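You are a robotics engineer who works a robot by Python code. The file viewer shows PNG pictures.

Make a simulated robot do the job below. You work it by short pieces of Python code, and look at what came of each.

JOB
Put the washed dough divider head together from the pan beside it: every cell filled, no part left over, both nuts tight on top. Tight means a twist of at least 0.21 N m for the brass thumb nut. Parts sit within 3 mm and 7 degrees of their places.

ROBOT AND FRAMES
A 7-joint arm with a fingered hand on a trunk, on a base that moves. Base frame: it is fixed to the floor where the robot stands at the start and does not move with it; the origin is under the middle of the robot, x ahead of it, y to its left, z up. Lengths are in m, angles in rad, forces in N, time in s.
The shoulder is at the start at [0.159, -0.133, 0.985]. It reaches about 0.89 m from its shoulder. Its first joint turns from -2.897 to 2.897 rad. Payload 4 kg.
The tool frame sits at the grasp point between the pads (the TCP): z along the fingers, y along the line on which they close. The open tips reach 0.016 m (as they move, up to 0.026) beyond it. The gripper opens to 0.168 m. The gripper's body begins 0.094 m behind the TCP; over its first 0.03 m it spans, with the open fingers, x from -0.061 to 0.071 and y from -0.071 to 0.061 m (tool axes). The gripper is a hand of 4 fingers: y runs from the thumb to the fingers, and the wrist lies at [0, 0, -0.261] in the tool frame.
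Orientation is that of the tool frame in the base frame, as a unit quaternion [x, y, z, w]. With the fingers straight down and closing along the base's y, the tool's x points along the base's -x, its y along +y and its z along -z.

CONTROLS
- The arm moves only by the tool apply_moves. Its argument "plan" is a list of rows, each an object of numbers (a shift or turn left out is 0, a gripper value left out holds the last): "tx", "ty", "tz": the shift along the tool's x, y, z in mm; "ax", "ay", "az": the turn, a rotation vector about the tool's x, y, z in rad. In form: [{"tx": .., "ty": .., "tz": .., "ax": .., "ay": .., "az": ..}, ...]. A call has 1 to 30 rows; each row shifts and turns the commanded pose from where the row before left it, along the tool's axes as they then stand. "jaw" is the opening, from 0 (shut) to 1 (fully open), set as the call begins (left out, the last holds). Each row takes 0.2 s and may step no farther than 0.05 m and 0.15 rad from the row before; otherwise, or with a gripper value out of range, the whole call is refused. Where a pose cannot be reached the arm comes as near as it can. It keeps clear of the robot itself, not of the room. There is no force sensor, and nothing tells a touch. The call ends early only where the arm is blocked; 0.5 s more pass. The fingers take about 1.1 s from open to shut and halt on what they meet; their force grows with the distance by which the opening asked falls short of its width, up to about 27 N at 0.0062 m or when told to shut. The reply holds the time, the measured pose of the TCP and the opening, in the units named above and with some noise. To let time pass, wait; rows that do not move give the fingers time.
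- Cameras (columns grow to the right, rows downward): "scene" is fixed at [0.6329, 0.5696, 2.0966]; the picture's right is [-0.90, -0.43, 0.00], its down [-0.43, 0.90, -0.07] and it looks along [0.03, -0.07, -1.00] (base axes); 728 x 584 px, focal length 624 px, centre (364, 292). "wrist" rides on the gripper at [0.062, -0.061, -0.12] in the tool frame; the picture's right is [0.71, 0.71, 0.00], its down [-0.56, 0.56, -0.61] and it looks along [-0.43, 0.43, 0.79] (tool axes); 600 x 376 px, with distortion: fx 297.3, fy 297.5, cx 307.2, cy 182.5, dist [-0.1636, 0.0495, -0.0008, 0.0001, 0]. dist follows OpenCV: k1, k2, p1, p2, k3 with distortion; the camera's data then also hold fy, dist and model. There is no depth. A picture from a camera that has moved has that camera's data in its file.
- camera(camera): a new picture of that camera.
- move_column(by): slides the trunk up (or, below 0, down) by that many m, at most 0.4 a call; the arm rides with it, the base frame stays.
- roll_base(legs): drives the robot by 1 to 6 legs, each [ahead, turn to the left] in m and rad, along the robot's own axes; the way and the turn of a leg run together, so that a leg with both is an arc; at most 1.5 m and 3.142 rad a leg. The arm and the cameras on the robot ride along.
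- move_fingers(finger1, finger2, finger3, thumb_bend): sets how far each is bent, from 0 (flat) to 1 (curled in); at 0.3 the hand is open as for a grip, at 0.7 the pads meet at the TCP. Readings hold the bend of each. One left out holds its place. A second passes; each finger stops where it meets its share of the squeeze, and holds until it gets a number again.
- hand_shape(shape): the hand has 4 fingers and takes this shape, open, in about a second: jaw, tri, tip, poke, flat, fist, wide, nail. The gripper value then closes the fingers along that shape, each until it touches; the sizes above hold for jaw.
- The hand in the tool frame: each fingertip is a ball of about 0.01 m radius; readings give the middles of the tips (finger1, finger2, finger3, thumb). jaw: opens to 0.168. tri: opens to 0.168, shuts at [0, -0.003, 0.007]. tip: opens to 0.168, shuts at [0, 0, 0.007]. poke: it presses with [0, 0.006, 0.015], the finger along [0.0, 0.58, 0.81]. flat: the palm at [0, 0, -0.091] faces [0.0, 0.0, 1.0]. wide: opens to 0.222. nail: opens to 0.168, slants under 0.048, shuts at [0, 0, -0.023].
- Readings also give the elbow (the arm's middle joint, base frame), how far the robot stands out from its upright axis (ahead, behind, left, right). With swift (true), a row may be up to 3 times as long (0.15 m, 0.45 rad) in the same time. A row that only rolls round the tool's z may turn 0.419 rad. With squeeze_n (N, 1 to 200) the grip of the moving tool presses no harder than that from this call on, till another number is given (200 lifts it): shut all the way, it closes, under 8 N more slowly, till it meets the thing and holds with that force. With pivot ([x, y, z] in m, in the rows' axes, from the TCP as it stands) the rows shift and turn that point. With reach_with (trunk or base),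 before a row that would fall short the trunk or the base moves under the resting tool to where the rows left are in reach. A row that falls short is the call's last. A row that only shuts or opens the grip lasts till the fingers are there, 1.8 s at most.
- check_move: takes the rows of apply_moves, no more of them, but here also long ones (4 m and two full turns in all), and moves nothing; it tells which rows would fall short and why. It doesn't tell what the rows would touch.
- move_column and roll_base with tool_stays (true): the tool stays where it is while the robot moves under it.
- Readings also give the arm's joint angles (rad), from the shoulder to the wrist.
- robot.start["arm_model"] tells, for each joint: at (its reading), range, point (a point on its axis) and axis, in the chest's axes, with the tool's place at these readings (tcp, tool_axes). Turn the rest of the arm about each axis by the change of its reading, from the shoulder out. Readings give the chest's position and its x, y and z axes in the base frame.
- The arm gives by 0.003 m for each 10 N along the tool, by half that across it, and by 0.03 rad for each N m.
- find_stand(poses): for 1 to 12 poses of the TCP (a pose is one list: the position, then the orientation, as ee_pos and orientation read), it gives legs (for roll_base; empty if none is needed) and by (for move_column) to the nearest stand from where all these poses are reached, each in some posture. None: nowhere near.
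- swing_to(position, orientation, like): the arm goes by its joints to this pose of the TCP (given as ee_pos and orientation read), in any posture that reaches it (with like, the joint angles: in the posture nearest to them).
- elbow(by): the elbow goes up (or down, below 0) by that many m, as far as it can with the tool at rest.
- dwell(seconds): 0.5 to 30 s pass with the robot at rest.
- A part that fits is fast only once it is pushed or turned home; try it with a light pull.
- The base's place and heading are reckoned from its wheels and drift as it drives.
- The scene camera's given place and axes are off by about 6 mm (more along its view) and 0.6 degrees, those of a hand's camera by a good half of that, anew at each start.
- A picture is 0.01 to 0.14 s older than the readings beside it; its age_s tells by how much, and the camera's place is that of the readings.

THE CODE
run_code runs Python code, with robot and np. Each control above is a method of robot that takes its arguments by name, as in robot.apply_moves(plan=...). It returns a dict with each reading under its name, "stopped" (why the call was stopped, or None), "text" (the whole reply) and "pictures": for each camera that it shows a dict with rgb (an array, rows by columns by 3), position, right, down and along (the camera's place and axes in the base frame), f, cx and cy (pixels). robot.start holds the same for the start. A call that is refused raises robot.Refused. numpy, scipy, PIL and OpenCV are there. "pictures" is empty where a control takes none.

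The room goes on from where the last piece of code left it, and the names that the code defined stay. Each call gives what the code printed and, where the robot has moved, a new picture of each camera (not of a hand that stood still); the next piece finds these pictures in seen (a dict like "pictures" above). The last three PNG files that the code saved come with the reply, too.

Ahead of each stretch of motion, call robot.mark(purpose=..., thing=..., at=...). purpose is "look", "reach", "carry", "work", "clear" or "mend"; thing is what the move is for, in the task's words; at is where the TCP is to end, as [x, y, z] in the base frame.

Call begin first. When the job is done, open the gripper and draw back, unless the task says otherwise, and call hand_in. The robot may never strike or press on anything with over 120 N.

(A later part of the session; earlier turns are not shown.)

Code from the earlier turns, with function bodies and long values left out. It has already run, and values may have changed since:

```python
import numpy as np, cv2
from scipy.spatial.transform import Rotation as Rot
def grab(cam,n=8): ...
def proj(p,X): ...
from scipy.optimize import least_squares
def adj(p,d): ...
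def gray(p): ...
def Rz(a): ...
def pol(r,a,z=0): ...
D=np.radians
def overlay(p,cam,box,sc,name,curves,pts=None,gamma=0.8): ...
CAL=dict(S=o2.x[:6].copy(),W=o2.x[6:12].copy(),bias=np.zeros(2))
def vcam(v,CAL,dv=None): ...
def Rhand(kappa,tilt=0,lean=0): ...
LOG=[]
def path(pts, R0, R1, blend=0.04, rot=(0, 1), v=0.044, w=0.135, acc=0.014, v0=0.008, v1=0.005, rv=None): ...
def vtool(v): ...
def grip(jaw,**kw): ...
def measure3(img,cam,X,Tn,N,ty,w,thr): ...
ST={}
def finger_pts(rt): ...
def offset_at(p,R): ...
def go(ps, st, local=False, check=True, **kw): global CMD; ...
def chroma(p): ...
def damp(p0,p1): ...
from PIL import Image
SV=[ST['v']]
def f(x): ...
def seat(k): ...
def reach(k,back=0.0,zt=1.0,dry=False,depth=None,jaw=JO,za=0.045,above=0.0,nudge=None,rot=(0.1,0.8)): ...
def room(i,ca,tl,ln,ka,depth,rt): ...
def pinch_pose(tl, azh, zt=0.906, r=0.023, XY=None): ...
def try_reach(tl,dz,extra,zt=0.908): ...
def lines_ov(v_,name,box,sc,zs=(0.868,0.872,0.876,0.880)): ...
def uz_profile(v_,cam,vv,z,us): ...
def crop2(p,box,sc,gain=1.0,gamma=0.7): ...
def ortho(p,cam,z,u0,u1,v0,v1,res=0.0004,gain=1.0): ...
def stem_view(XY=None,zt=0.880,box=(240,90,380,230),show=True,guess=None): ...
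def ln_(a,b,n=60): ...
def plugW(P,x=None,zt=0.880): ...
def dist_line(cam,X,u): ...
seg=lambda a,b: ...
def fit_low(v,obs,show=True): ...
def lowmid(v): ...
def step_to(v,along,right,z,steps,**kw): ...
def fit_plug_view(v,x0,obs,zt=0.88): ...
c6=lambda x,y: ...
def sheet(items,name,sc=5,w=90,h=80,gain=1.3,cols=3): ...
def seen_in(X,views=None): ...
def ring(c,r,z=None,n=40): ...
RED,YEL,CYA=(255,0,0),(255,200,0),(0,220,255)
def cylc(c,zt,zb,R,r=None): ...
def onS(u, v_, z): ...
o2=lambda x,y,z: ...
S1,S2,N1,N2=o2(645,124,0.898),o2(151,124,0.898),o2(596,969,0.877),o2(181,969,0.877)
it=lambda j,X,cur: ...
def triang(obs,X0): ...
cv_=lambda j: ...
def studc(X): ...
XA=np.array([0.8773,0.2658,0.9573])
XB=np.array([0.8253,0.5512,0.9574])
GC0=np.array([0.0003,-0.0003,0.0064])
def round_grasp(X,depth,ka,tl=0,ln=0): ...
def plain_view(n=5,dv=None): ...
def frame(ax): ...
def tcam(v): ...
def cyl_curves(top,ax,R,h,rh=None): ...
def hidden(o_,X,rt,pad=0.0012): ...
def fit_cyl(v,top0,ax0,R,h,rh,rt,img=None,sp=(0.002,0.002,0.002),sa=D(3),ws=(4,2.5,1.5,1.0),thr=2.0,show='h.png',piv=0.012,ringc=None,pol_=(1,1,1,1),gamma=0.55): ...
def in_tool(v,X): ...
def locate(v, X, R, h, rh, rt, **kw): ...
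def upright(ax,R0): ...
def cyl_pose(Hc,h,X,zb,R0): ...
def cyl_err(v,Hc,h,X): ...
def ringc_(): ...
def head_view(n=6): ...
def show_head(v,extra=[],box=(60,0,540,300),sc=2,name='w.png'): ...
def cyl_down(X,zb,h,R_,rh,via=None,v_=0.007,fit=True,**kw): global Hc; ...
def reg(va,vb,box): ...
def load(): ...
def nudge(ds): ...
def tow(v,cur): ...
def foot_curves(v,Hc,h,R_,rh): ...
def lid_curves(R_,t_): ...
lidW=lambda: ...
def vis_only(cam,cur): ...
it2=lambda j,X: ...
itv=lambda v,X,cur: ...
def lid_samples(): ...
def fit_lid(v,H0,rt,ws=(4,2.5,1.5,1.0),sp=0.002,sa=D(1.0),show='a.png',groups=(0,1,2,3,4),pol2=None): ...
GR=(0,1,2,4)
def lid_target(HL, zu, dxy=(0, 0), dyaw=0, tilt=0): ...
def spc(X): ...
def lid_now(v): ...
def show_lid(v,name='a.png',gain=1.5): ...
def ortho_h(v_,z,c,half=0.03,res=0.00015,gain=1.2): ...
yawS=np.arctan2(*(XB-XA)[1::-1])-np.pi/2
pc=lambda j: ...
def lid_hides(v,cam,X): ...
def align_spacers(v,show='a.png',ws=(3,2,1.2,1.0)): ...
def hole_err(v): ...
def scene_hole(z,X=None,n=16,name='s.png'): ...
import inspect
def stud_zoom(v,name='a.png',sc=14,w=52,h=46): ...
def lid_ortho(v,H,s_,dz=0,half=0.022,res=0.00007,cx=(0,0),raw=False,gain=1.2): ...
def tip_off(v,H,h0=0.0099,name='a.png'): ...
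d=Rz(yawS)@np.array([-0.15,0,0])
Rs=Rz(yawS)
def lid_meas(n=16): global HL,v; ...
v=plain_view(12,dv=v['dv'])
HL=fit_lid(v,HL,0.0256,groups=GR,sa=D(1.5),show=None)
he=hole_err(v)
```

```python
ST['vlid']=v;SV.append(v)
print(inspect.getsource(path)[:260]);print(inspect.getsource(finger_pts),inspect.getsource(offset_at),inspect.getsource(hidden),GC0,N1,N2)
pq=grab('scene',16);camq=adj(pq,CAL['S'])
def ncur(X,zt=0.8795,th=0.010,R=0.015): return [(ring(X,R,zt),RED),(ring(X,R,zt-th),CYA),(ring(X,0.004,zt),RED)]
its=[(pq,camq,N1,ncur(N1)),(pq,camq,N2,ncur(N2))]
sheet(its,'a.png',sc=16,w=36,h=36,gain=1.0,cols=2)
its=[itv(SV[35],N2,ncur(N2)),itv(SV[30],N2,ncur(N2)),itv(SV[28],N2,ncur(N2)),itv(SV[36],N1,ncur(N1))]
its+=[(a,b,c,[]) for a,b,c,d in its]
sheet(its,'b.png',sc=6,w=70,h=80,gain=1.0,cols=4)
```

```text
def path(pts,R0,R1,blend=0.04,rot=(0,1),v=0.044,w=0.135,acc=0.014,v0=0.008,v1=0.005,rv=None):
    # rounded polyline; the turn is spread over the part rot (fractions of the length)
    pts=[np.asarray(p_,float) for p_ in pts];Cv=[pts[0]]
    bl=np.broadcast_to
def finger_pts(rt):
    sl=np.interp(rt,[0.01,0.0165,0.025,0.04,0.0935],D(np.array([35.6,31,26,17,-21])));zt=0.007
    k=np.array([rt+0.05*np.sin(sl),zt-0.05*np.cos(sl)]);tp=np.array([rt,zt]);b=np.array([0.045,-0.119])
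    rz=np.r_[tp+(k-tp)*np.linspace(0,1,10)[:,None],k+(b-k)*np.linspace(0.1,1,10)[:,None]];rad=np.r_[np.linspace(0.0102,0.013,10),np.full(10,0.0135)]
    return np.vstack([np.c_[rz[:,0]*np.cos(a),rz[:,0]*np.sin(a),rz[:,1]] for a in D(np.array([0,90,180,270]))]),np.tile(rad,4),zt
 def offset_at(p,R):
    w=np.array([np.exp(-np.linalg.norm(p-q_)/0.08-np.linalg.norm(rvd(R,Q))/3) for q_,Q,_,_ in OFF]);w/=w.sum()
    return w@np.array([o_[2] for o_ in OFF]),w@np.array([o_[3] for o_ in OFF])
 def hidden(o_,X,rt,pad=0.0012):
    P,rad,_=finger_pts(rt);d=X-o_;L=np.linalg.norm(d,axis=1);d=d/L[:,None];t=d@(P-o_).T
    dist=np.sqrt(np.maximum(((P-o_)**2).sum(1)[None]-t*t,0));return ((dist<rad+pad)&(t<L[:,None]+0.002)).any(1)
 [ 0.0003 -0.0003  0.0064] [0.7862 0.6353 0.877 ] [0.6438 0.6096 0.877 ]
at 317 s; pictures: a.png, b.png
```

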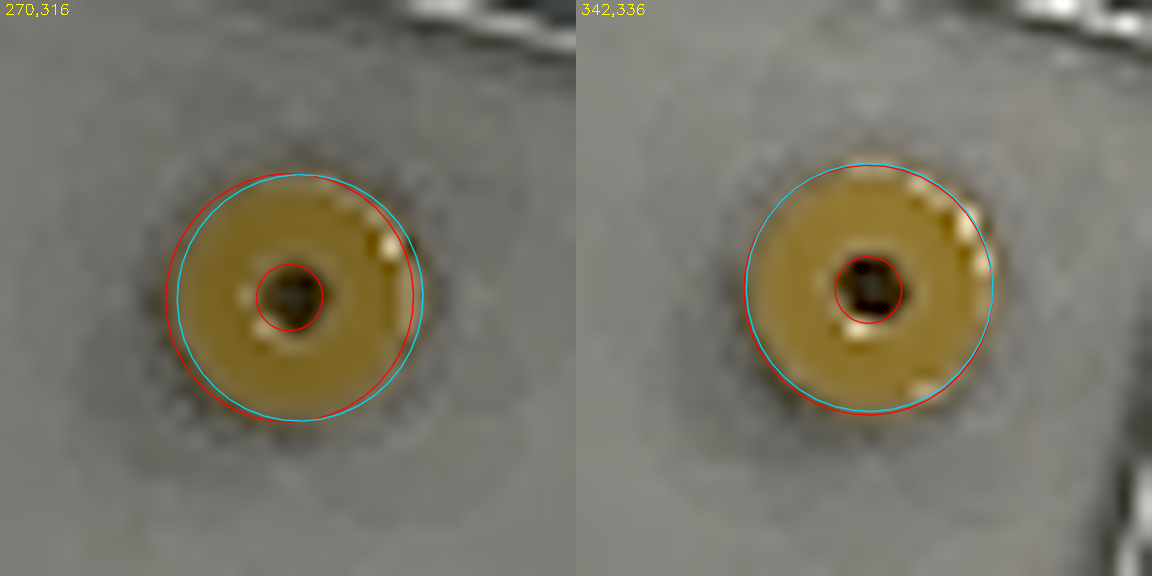

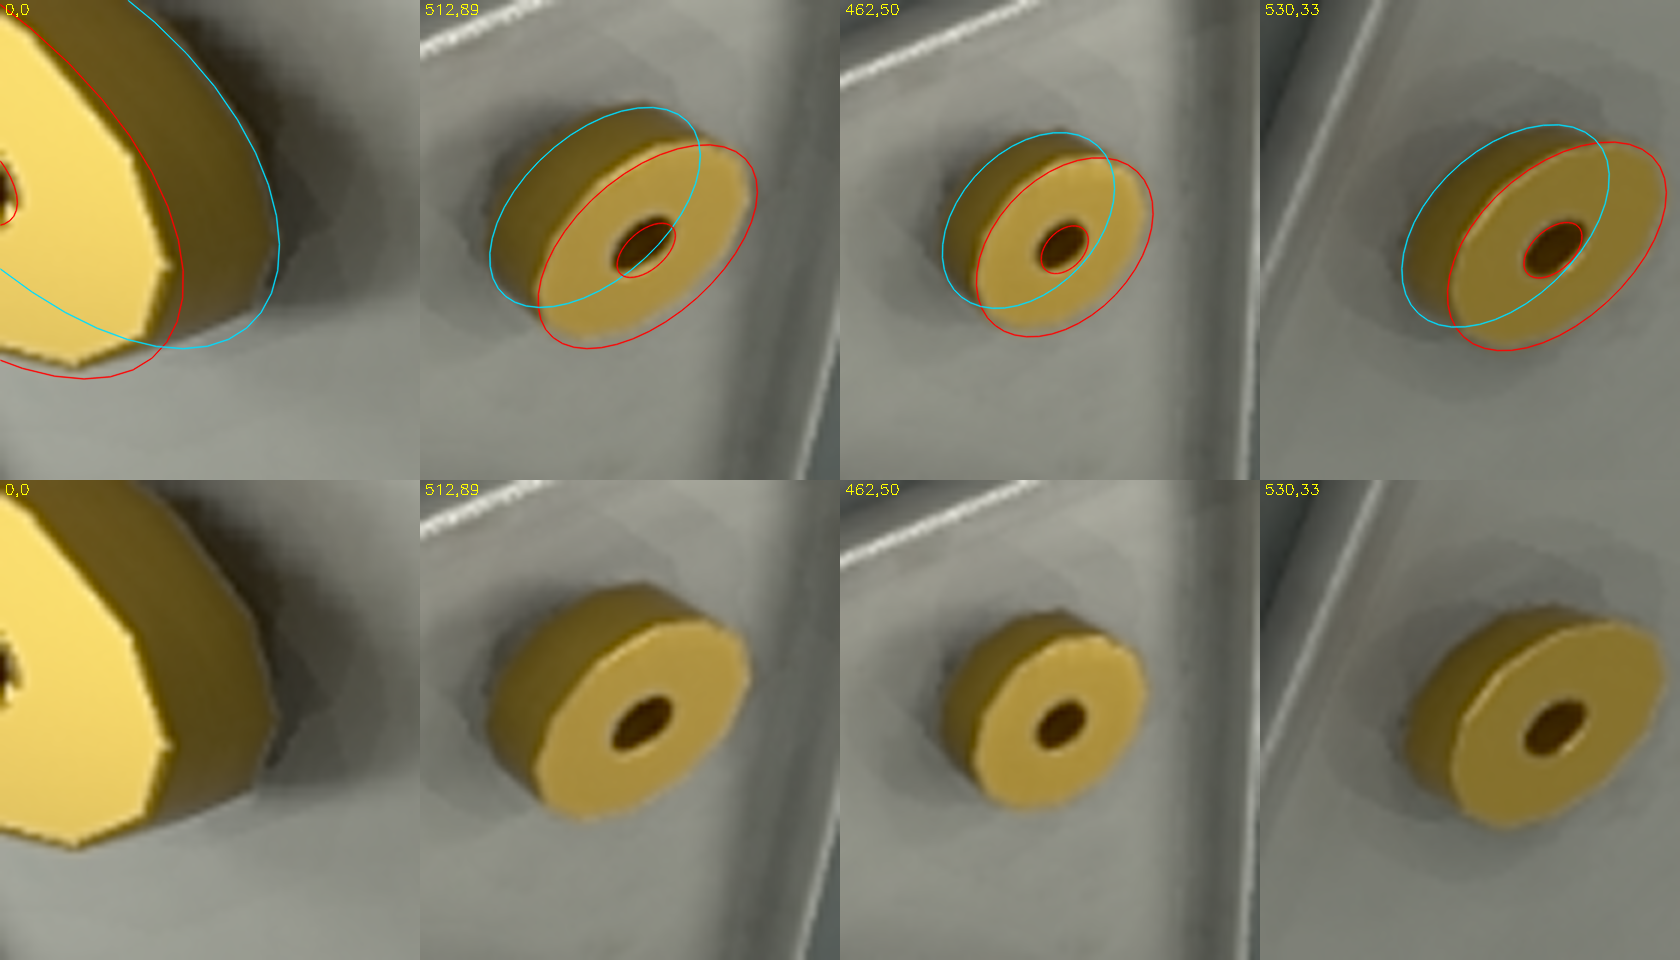

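```python
from scipy.spatial import cKDTree
Rs=Rz(yawS);CL=np.r_[(XA+XB)[:2]/2,0];ZLT=0.9402
def cloud(nuts=()):
    P=[]
    for r_ in np.arange(0,0.1,0.004): P.append(pol(r_,np.linspace(0,2*np.pi,max(3,int(r_*1600))),ZLT))
    for z in np.arange(ZLT,ZLT+0.0325,0.004): P.append(pol(0.02,np.linspace(0,2*np.pi,40),z))
    for r_ in np.arange(0,0.02,0.004): P.append(pol(r_,np.linspace(0,2*np.pi,30),ZLT+0.032))
    for z in np.arange(0.86,0.903,0.004): P.append(pol(0.122,np.linspace(0,2*np.pi,200),z))
    for s_ in (-1,1):
        U,V_=np.meshgrid(np.arange(-0.016,0.0161,0.002),np.arange(0.09,0.1601,0.002))
        for z in (ZLT,ZLT-0.006): P.append(np.c_[U.ravel(),s_*V_.ravel(),0*U.ravel()+z])
        U,V_=np.meshgrid(np.arange(-0.016,0.0161,0.002),np.arange(0.12,0.1621,0.002))
        for z in np.arange(0.864,0.901,0.006): P.append(np.c_[U.ravel(),s_*V_.ravel(),0*U.ravel()+z])
        for z in np.arange(0.9,0.9585,0.002): P.append(pol(0.004 if z>0.935 else 0.011,np.linspace(0,2*np.pi,16),z)+[0,s_*0.145,0])
    P=np.vstack(P)@Rs.T+CL
    for X in nuts: P=np.vstack([P]+[pol(r_,np.linspace(0,2*np.pi,40),X[2])+np.r_[X[:2],0] for r_ in (0.008,0.015)])
    return cKDTree(P)
def clr(ps,rt,tree,extra=None):
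    P,rad,_=finger_pts(rt);P=np.vstack([P,[0.062,-0.061,-0.12]]);rad=np.r_[rad,0.025]
    if extra is not None: P=np.vstack([P,extra]);rad=np.r_[rad,np.zeros(len(extra))]
    return np.array([(tree.query(p+P@R.T)[0]-rad).min() for p,R in ps])
tree=cloud();ZN=0.8788
st=vtool(v);p1,R1=round_grasp(np.r_[N1[:2],ZN],0.003-0.032,286)
ps=[st]+path([st[0],st[0]+[0,0,0.050],np.r_[p1[:2],st[0][2]+0.048],p1],st[1],R1,blend=[0.02,0.05],rot=(0.12,0.86))
print(len(ps),(clr(ps,0.0347,tree)*1e3).round(0),p1)
robot.mark(purpose='clear',thing='lid',at=(st[0]+[0,0,0.05]).round(4).tolist())
```

```text
18 [ 3.  3. 20. 23. 25. 31. 40. 37. 40. 39. 39. 36. 39. 45. 50. 42. 35. 32.] [0.7861 0.6357 0.9142]
at 317 s; pictures: none, as the robot has not moved
```

```python
robot.mark(purpose='clear',thing='lid',at=st[0].round(4).tolist())
grip(0.30)
robot.mark(purpose='reach',thing='brass thumb nut',at=(p1-[0,0,0.032]).round(4).tolist())
go(ps[1:],st)
v=plain_view(8);print(load())
overlay(v['p'],vcam(v,CAL),(100,0,500,300),3,'a.png',ncur(N1,ZN)+studc(XB)+studc(XA))
```

```text
t 317.7 w 0.051 tips [[0.0352, 0.0005, 0.0073], [-0.0001, 0.0348, 0.0064], [-0.0352, -0.0009, 0.0065], [-0.0003, -0.0349, 0.0065]] bend [0.58, 0.58, 0.58, 0.58] None
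rows 17 t 321.6 stopped None ee-cmd [-1.8 -1.4  1.6] w 0.0507 q [0.497, -1.477, 0.63, 1.501, 0.005, 1.012, -1.487] chest z 1.1085 
[0.0001 0.    ]
at 322 s; pictures: scene, wrist, a.png
```

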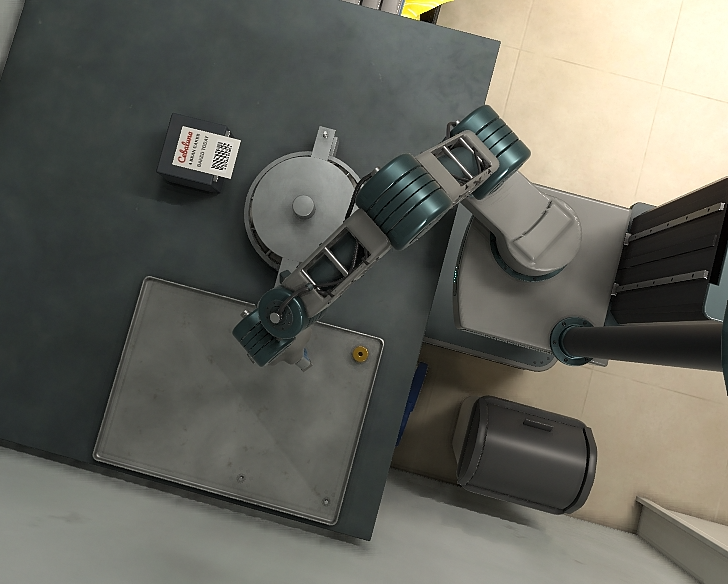

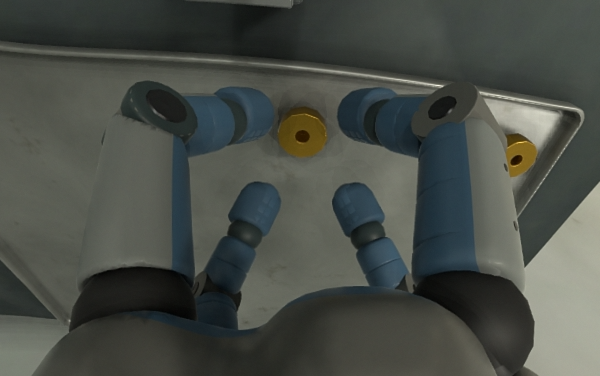

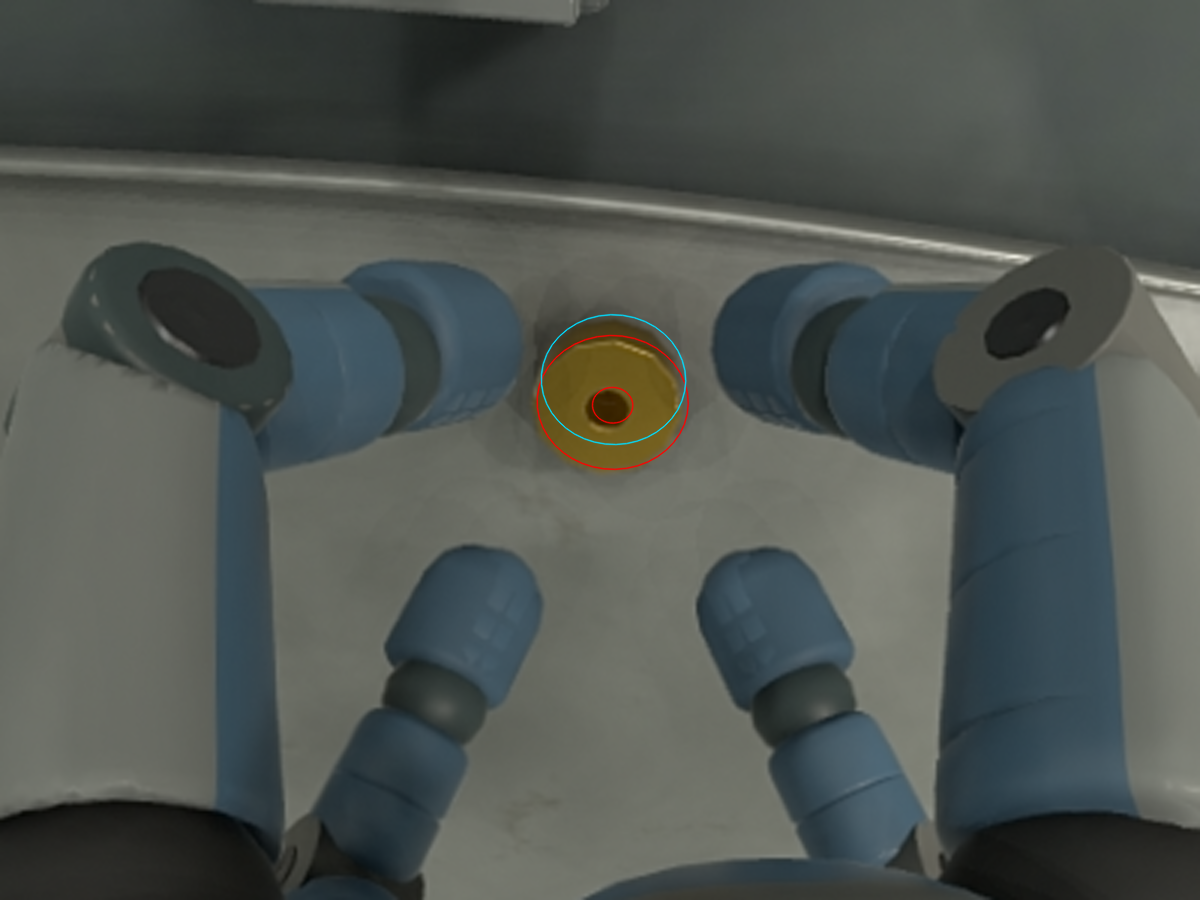

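```python
from scipy.ndimage import spline_filter
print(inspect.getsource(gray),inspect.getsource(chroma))
NT=dict(R=0.015,th=0.010,rb=0.0042)
def yellow(p):
    a=np.asarray(p['rgb'],float);y=(a[...,0]+a[...,1])/2-a[...,2];y=np.clip(y/(a.mean(2)+20),0,None)*150
    return spline_filter(y,3)
def nut_samples(c,R_,th,rb):
    # in the nut's frame (top at z=0, up +z); c: the camera in that frame. groups: 0 outline, 1 bore, 2 near top edge
    P=[];Tn=[];N=[];g=[]
    for k in range(12):
        a0,a1=D(30*k),D(30*k+30);A_,B_=pol(R_,np.array([a0,a1]),0);n=pol(1,np.array([(a0+a1)/2]),0)[0];t=(B_-A_)/np.linalg.norm(B_-A_)
        f=n@(c-(A_+B_)/2)/np.linalg.norm(c)
        for s in (0.25,0.5,0.75):
            X=A_+(B_-A_)*s
            if f>0.06: P+=[X-[0,0,th],X];Tn+=[t,t];N+=[n,n];g+=[0,2]
            elif f<-0.02: P.append(X);Tn.append(t);N.append(n);g.append(0)
    aa=D(np.arange(0,360,15.));P+=list(pol(rb,aa,0));Tn+=list(pol(1+0*aa,aa+D(90)));N+=list(pol(1+0*aa,aa));g+=[1]*len(aa)
    return [np.array(z) for z in (P,Tn,N,g)]
def nut_curves(R_,t_):
    aa=D(np.arange(0,361,30.));ab=D(np.arange(0,361,10.))
    return [(pol(NT['R'],aa,0)@R_.T+t_,RED),(pol(NT['R'],aa,-NT['th'])@R_.T+t_,CYA),(pol(NT['rb'],ab,0)@R_.T+t_,RED)]
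def fit_nut(p,cam,H0,sp=(0.002,0.002,0.002),sa=D(2.0),sR=1e-6,rt=None,ws=(4,2.5,1.5,1.0),show='a.png',yaws=(0,10,20),bore=True,quiet=False):
    Y=yellow(p);img=gray(p);best=None
    Hx=lambda x:(H0[0]@Rot.from_rotvec([x[3],x[4],0]).as_matrix()@Rz(x[5]),H0[1]+H0[0]@x[:3])
    for y0 in yaws:
        x=np.r_[np.zeros(5),D(y0),0,0,0]
        for w in ws:
            R_,t_=Hx(x);c=R_.T@(cam['position']-t_);P,Tn,N,g=nut_samples(c,NT['R']+x[6],NT['th']+x[7],NT['rb']+x[8]);X=P@R_.T+t_
            k=(g!=2)&((g!=1)|bore)
            if rt is not None: k&=~hidden(cam['position'],X,rt,0.0008)
            P,Tn,N,g,X=[z[k] for z in (P,Tn,N,g,X)]
            m0,n0,ok0=measure3(Y,cam,X,Tn@R_.T,N@R_.T,-1,w,8.0);m1,n1,ok1=measure3(img,cam,X,Tn@R_.T,N@R_.T,1,w,3.0)
            b=(g==1);m=np.where(b[:,None],m1,m0);n=n0;ok=np.where(b,ok1,ok0);P,g,m,n=P[ok],g[ok],m[ok],n[ok];x0=x.copy()
            def f(x,raw=False):
                Q=P.copy();b=g==1;Q[:,:2]*=np.where(b,(NT['rb']+x[8])/(NT['rb']+x0[8]),(NT['R']+x[6])/(NT['R']+x0[6]))[:,None];Q[:,2]*=(NT['th']+x[7])/(NT['th']+x0[7])
                R_,t_=Hx(x);e=((proj(cam,Q@R_.T+t_)-m)*n).sum(1)
                if raw: return e
                e=e/(0.25*max(1,w/1.3));return np.r_[np.sign(e)*np.sqrt(np.log1p(e*e))*0.7,x[:3]/np.array(sp),x[3:5]/sa,x[6:]/sR]
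            o_=least_squares(f,x,x_scale=[1e-3]*3+[.02]*3+[1e-3]*3);x=o_.x
        sc_=(o_.cost+0.6*(len(ok)-ok.sum()))/len(ok)
        if best is None or sc_<best[0]: best=(sc_,x,m,f(x,True),g,o_.jac)
    sc_,x,m,e,g,J=best;sd=np.sqrt(np.diag(np.linalg.inv(J.T@J)))
    if not quiet: print('nut n',(g==0).sum(),(g==1).sum(),'mad %.2f'%np.median(abs(e)),'d',(x[:3]*1e3).round(2),np.degrees(x[3:6]).round(1),'dims',(x[6:]*1e3).round(2),'sd',(sd[:3]*1e3).round(2),np.degrees(sd[3:6]).round(2))
    fit_nut.x=x
    if show:
        u=proj(cam,Hx(x)[1])[0];x0_,y0_=int(np.clip(u[0]-60,0,480)),int(np.clip(u[1]-60,0,260));overlay(p,cam,(x0_,y0_,x0_+120,y0_+110),8,show,nut_curves(*Hx(x)),m,gamma=0.6)
    return Hx(x)
v=plain_view(16)
Hw=fit_nut(v['p'],vcam(v,CAL),(np.eye(3),np.r_[N1[:2],ZN]),sp=(0.003,0.003,1e-5),sa=1e-4,sR=0.001)
print(Hw[1],vtool(v)[0])
```

```text
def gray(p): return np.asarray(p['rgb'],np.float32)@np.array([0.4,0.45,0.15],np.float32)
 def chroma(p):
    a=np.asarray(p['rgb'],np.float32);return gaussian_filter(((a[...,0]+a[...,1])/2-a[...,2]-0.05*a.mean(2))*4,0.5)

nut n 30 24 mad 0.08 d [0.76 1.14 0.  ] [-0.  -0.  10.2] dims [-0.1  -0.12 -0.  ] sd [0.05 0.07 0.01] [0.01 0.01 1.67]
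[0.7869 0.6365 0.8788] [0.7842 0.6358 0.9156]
at 322 s; pictures: a.png
```

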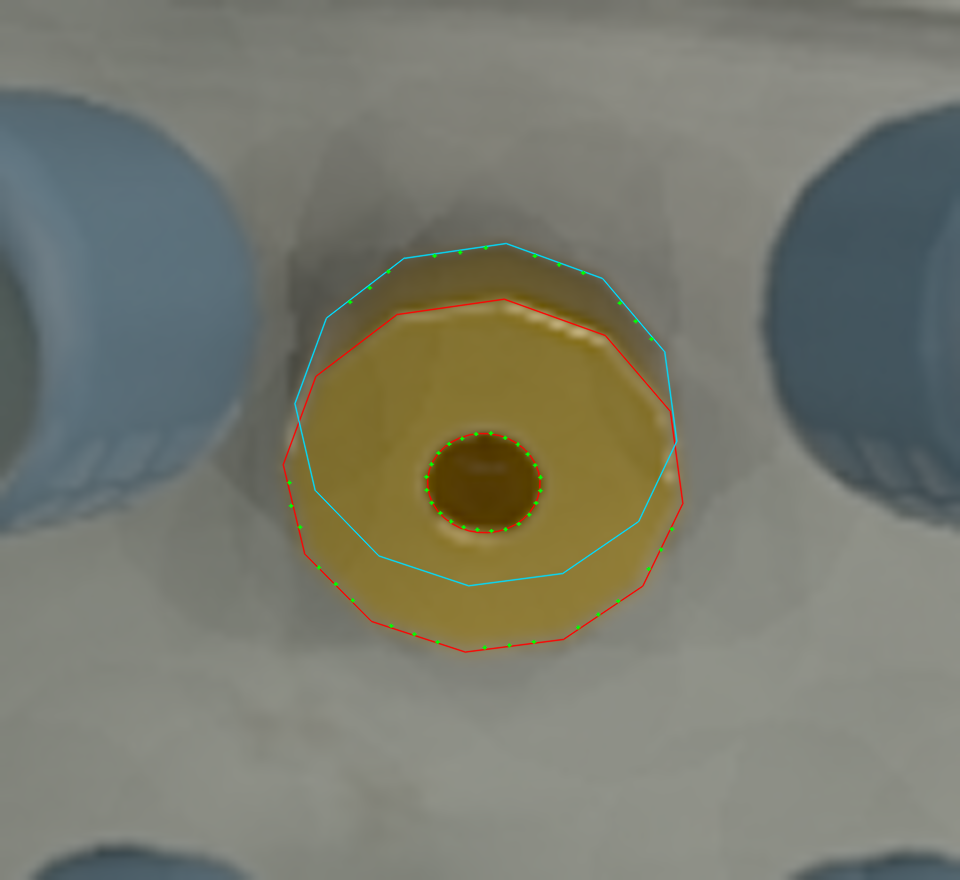

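```python
NT.update(R=0.0149,th=0.0099)
def facet_kappa(Hw,k0):
    y=np.degrees(np.arctan2(Hw[0][1,0],Hw[0][0,0]));return k0+((y+15+45-k0+15)%30-15)
st=vtool(v);ka=facet_kappa(Hw,286);p1,R1=round_grasp(Hw[1],0.003,ka);print(ka,p1)
ps=path([st[0],np.r_[p1[:2],p1[2]+0.014],p1],st[1],R1,blend=0.01,rot=(0,0.7),v=0.012,v1=0.002,acc=0.004)
print((clr(ps,0.030,tree)*1e3).round(0))
go(ps,st,local=True,jaw=0.25);print(load())
v=plain_view(10)
Hw2=fit_nut(v['p'],vcam(v,CAL),Hw,sp=(0.003,0.003,1e-5),sa=1e-4,rt=0.030,yaws=(0,))
pt,Rt=vtool(v);print('nut in tool',(Rt.T@(Hw2[1]-pt)*1e3).round(2),pt,LOG[-1]['fingertips'])
```

```text
280.17026803586026 [0.7869 0.6369 0.8822]
[31. 29. 28. 26. 23.]
rows 5 t 322.8 stopped None ee-cmd [ 0.4 -1.8  1.2] w 0.0416 q [0.534, -1.501, 0.719, 1.473, -0.003, 0.948, -1.386] chest z 1.1088 
[0. 0.]
nut n 32 24 mad 0.23 d [-0.87  0.01 -0.  ] [-0.  -0.  -3.8] dims [-0.  0.  0.] sd [0.06 0.06 0.01] [0.01 0.01 1.39]
nut in tool [1.61 1.76 4.79] [0.7885 0.6366 0.8836] [[0.0313, -0.0004, 0.0069], [-0.0003, 0.031, 0.0075], [-0.0309, 0.0002, 0.0072], [0.0003, -0.03, 0.0071]]
at 323 s; pictures: scene, wrist, a.png
```

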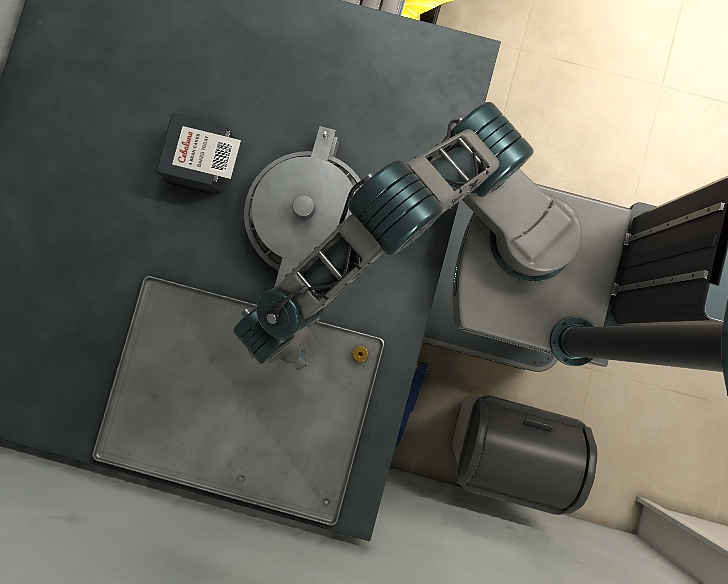

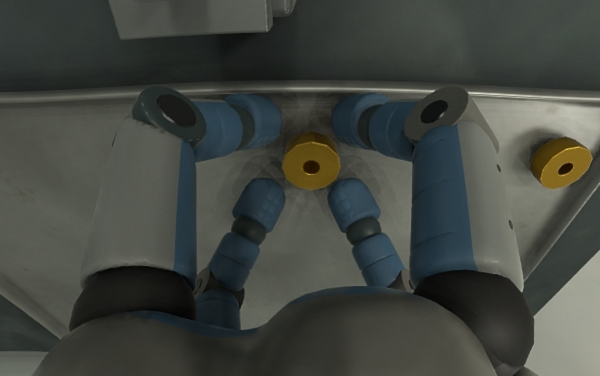

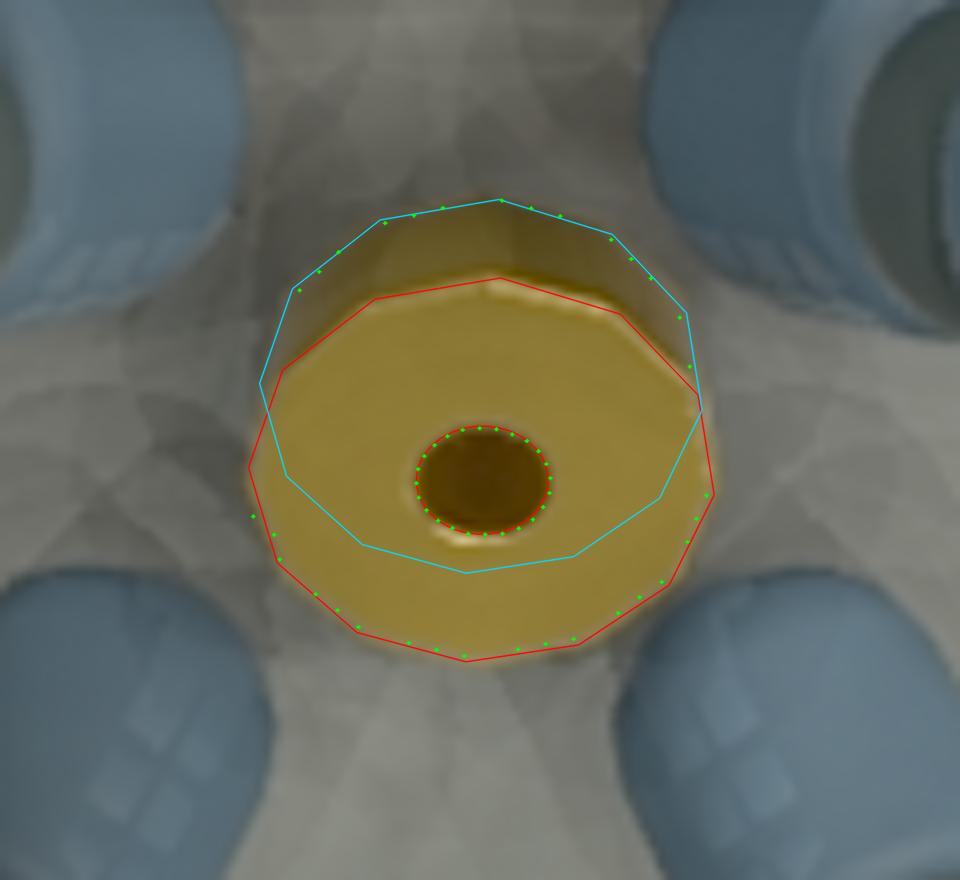

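```python
p1,R1=round_grasp(Hw2[1],0.0033,ka);d=damp(pt,p1)-pt;print(d*1e3)
nudge([d*1e3]);print(load())
v=plain_view(6)
Hw2=fit_nut(v['p'],vcam(v,CAL),Hw,sp=(0.003,0.003,1e-5),sa=1e-4,rt=0.030,yaws=(0,),show=None)
pt,Rt=vtool(v);nt=Rt.T@(Hw2[1]-pt);print('nut in tool',(nt*1e3).round(2),pt)
if nt[2]<0.0043 and np.hypot(*nt[:2])<0.0025:
    grip(0.0,squeeze_n=27);print(load())
    v=plain_view(12);pt,Rt=vtool(v);HN=(Rt.T@Hw2[0],np.r_[0,0,(Rt.T@(Hw2[1]-pt))[2]])
    HN=fit_nut(v['p'],tcam(v),HN,sp=(0.002,0.002,0.0003),sa=D(1.0),rt=0.024,yaws=(0,));print(HN)
```

```text
[-1.4492  0.0704 -1.6884]
rows 1 t 323.3 stopped None ee-cmd [1.2 0.2 2.8] w 0.0416 q [0.532, -1.503, 0.723, 1.475, -0.005, 0.942, -1.382] chest z 1.1089 
[-0.0001  0.0001]
nut n 31 24 mad 0.29 d [-0.14 -0.28 -0.  ] [-0.  -0.  -3.2] dims [-0.  0.  0.] sd [0.06 0.06 0.01] [0.01 0.01 1.54]
nut in tool [1.52 0.39 3.46] [0.7881 0.6372 0.8823]
t 324.0 w 0.0244 tips [[0.0246, -0.0006, 0.0064], [-0.0005, 0.0231, 0.0078], [-0.0227, -0.0001, 0.0075], [-0.0001, -0.0224, 0.0068]] bend [0.63, 0.63, 0.64, 0.64] None
[-0.0002  0.    ]
nut n 19 24 mad 0.14 d [-0.71 -0.49  0.12] [-0.4  0.5 -5.8] dims [0. 0. 0.] sd [0.06 0.19 0.27] [0.59 0.74 2.53]
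(array([[-0.5883, -0.8085, -0.0128],
       [-0.8086,  0.5884, -0.0001],
       [ 0.0076,  0.0103, -0.9999]]), array([0.0008, 0.0002, 0.0039]))
at 324 s; pictures: scene, wrist, a.png
```

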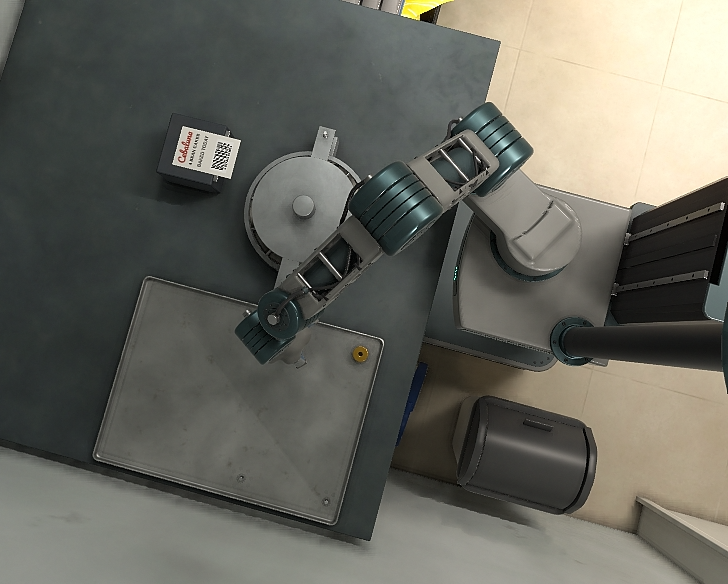

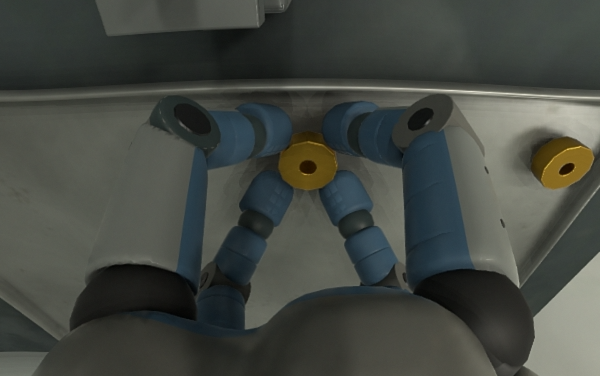

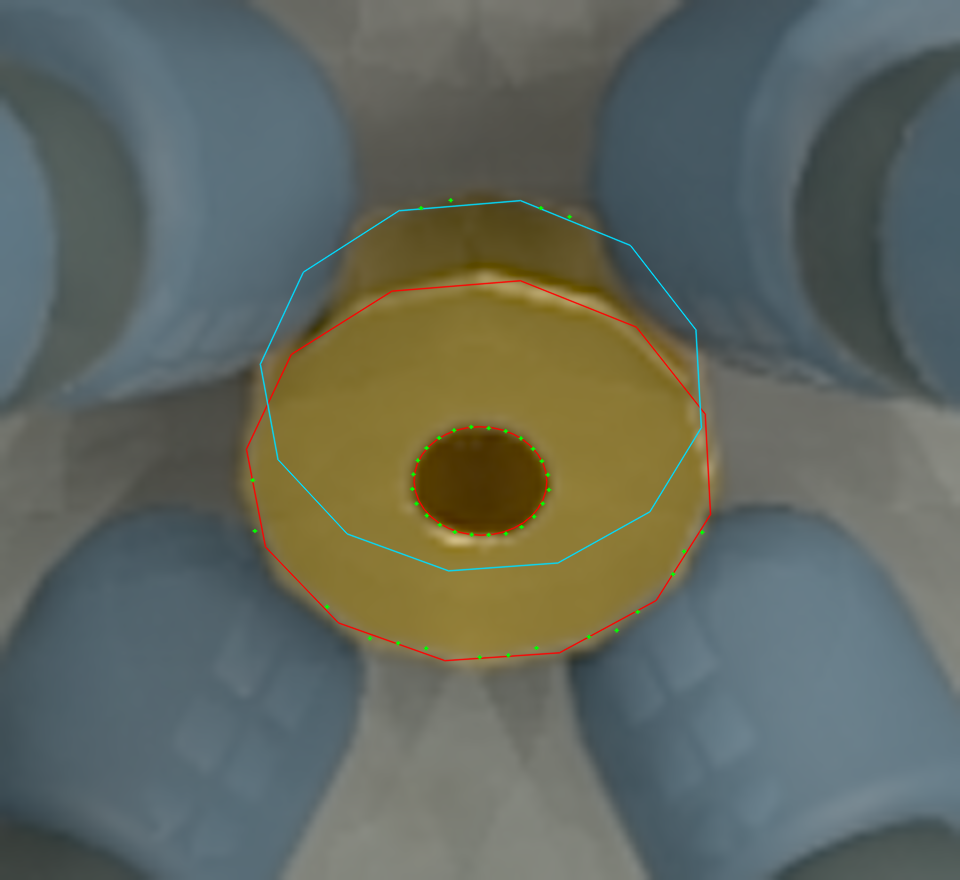

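```python
SV.append(v);ST['vgrip']=v
ZT=0.9582;HNb=0.015
def over(X,ka,gap,HN,tl=0,ln=0):
    R=Rhand(ka,tl,ln);return np.r_[X[:2],ZT+gap+HNb]-R@HN[1],R
st=vtool(v);p1,R1=over(XB,346,0.028,HN)
ps=path([st[0],np.r_[st[0][:2],p1[2]+0.002],p1],st[1],R1,blend=0.07,rot=(0.16,0.97),v=0.035,v0=0.005)
ex=np.vstack([pol(0.015,D(np.arange(0,360,30.)),0.0138),pol(0.008,D(np.arange(0,360,30.)),0.019)])
print(len(ps),(clr(ps,0.0235,tree,ex)*1e3).round(0),p1)
robot.mark(purpose='carry',thing='brass thumb nut',at=[0.8253,0.5512,0.9615])
go(ps,st);print(load(),LOG[-1]['fingertips'])
v=plain_view(16)
HN2=fit_nut(v['p'],tcam(v),HN,sp=(0.002,0.002,0.0003),sa=D(1.0),rt=0.024,yaws=(0,),show=None);print(HN2[1])
def lidc(): 
    return lid_curves(Rs,np.r_[CL[:2],ZLT])
overlay(v['p'],vcam(v,CAL),(0,0,600,300),2.5,'a.png',vis_only(vcam(v,CAL),studc(XB)[:3]+studc(XA)[:3]+lidc()))
```

```text
12 [30. 33. 45. 46. 46. 46. 45. 39. 34. 31. 28. 28.] [0.825  0.552  1.0051]
rows 12 t 326.9 stopped None ee-cmd [ 1.5 -0.9  2.1] w 0.0262 q [0.642, -1.445, 0.398, 1.532, -0.002, 1.213, -2.7] chest z 1.1088 
[0. 0.] [[0.023, -0.0001, 0.007], [0.0001, 0.0218, 0.0071], [-0.0189, -0.0002, 0.0046], [-0.0004, -0.0203, 0.0055]]
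nut n 18 24 mad 0.45 d [-1.86  0.15  0.05] [ 0.5 -0.2 -7.5] dims [-0.  0.  0.] sd [0.08 0.23 0.29] [0.77 0.85 2.21]
[0.0018 0.0018 0.0038]
at 327 s; pictures: scene, wrist, a.png
```

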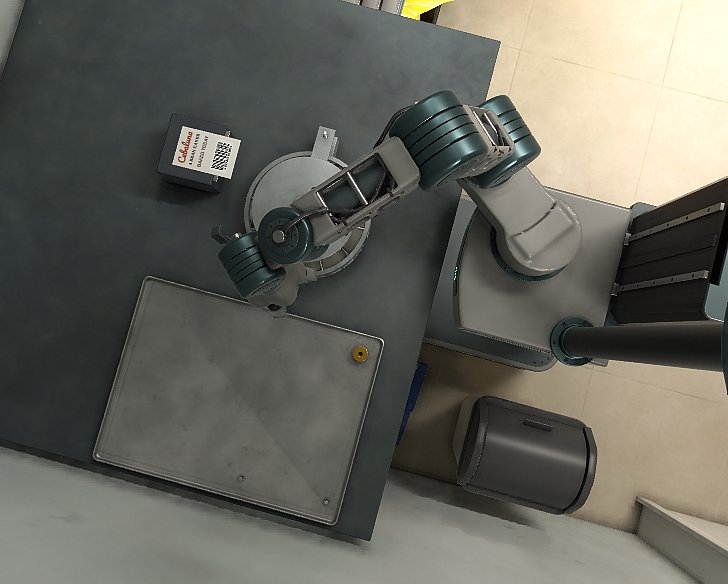

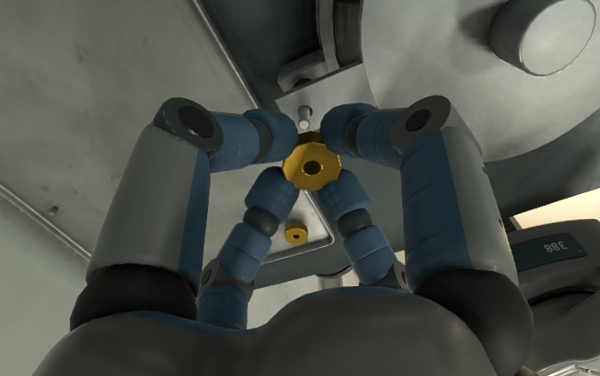

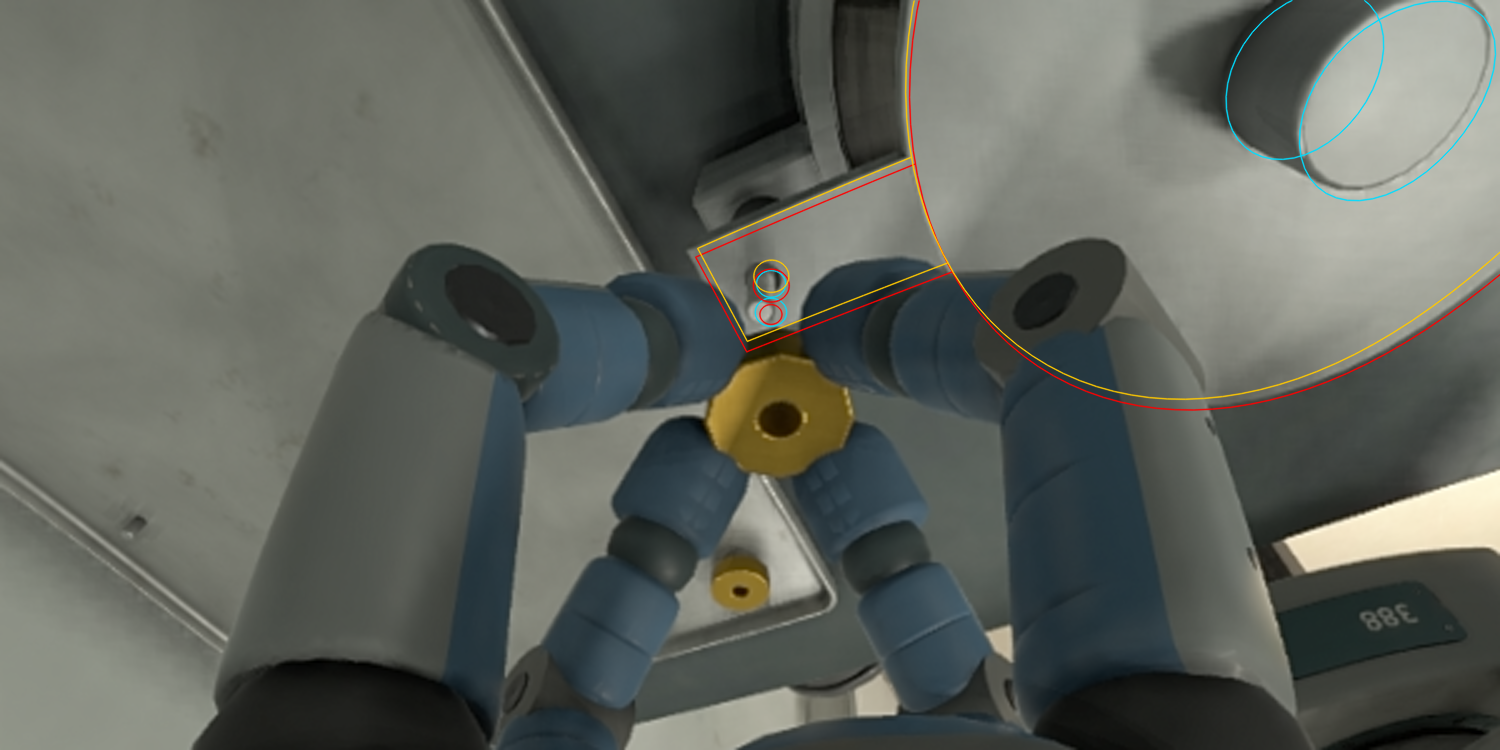

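```python
ST['vh1']=v
Image.fromarray(np.hstack([crop2(ST['vgrip']['p'],(255,90,365,220),7,1.3),crop2(v['p'],(255,90,365,220),7,1.3)])).save('a.png')
print(LOG[-2]['text']);print(LOG[-1]['text'])
print([q['fingertips'] for q in v['p']['all'][:4]] if 'all' in v['p'] and 'fingertips' in v['p']['all'][0] else v['p'].keys())
```

```text
time: 324.0
ee_pos: [0.7857, 0.6381, 0.8824]
orientation: [-0.462, 0.887, 0.001, 0.0]
gripper_width: 0.0244
shape: jaw
bend: [0.63, 0.63, 0.64, 0.64]
fingertips: [[0.0246, -0.0006, 0.0064], [-0.0005, 0.0231, 0.0078], [-0.0227, -0.0001, 0.0075], [-0.0001, -0.0224, 0.0068]]
joint angles: [0.532, -1.503, 0.721, 1.475, -0.007, 0.942, -1.382]
elbow: [0.6821, 0.4059, 1.2789]
joints allow a turn about the tool's z of: [4.363, -1.571]
trunk travel left (down, up): [-0.592, -0.003]
robot x, y, heading: [0.3866, 0.2696, 0.171]
stands out: [0.518, 0.262, 0.351, 0.267]
chest position: [0.3851, 0.2712, 1.1089]
chest axes: [[0.9851, 0.172, 0.0002], [-0.172, 0.9851, 0.0], [-0.0002, 0.0, 1.0]]
time: 326.9
ee_pos: [0.8248, 0.5522, 1.008]
orientation: [0.869, -0.494, 0.0, 0.001]
gripper_width: 0.0262
shape: jaw
bend: [0.63, 0.64, 0.66, 0.64]
fingertips: [[0.023, -0.0001, 0.007], [0.0001, 0.0218, 0.0071], [-0.0189, -0.0002, 0.0046], [-0.0004, -0.0203, 0.0055]]
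joint angles: [0.642, -1.445, 0.398, 1.532, -0.002, 1.213, -2.7]
elbow: [0.668, 0.3207, 1.3354]
joints allow a turn about the tool's z of: [5.76, -0.175]
trunk travel left (down, up): [-0.592, -0.003]
robot x, y, heading: [0.3866, 0.2696, 0.171]
stands out: [0.587, 0.262, 0.27, 0.267]
chest position: [0.3853, 0.2713, 1.1088]
chest axes: [[0.9851, 0.172, 0.0], [-0.172, 0.9851, 0.0], [0.0, 0.0, 1.0]]
dict_keys(['position', 'right', 'down', 'along', 'f', 'cx', 'cy', 'fy', 'dist', 'model', 'age_s', 'rgb'])
at 327 s; pictures: a.png
```

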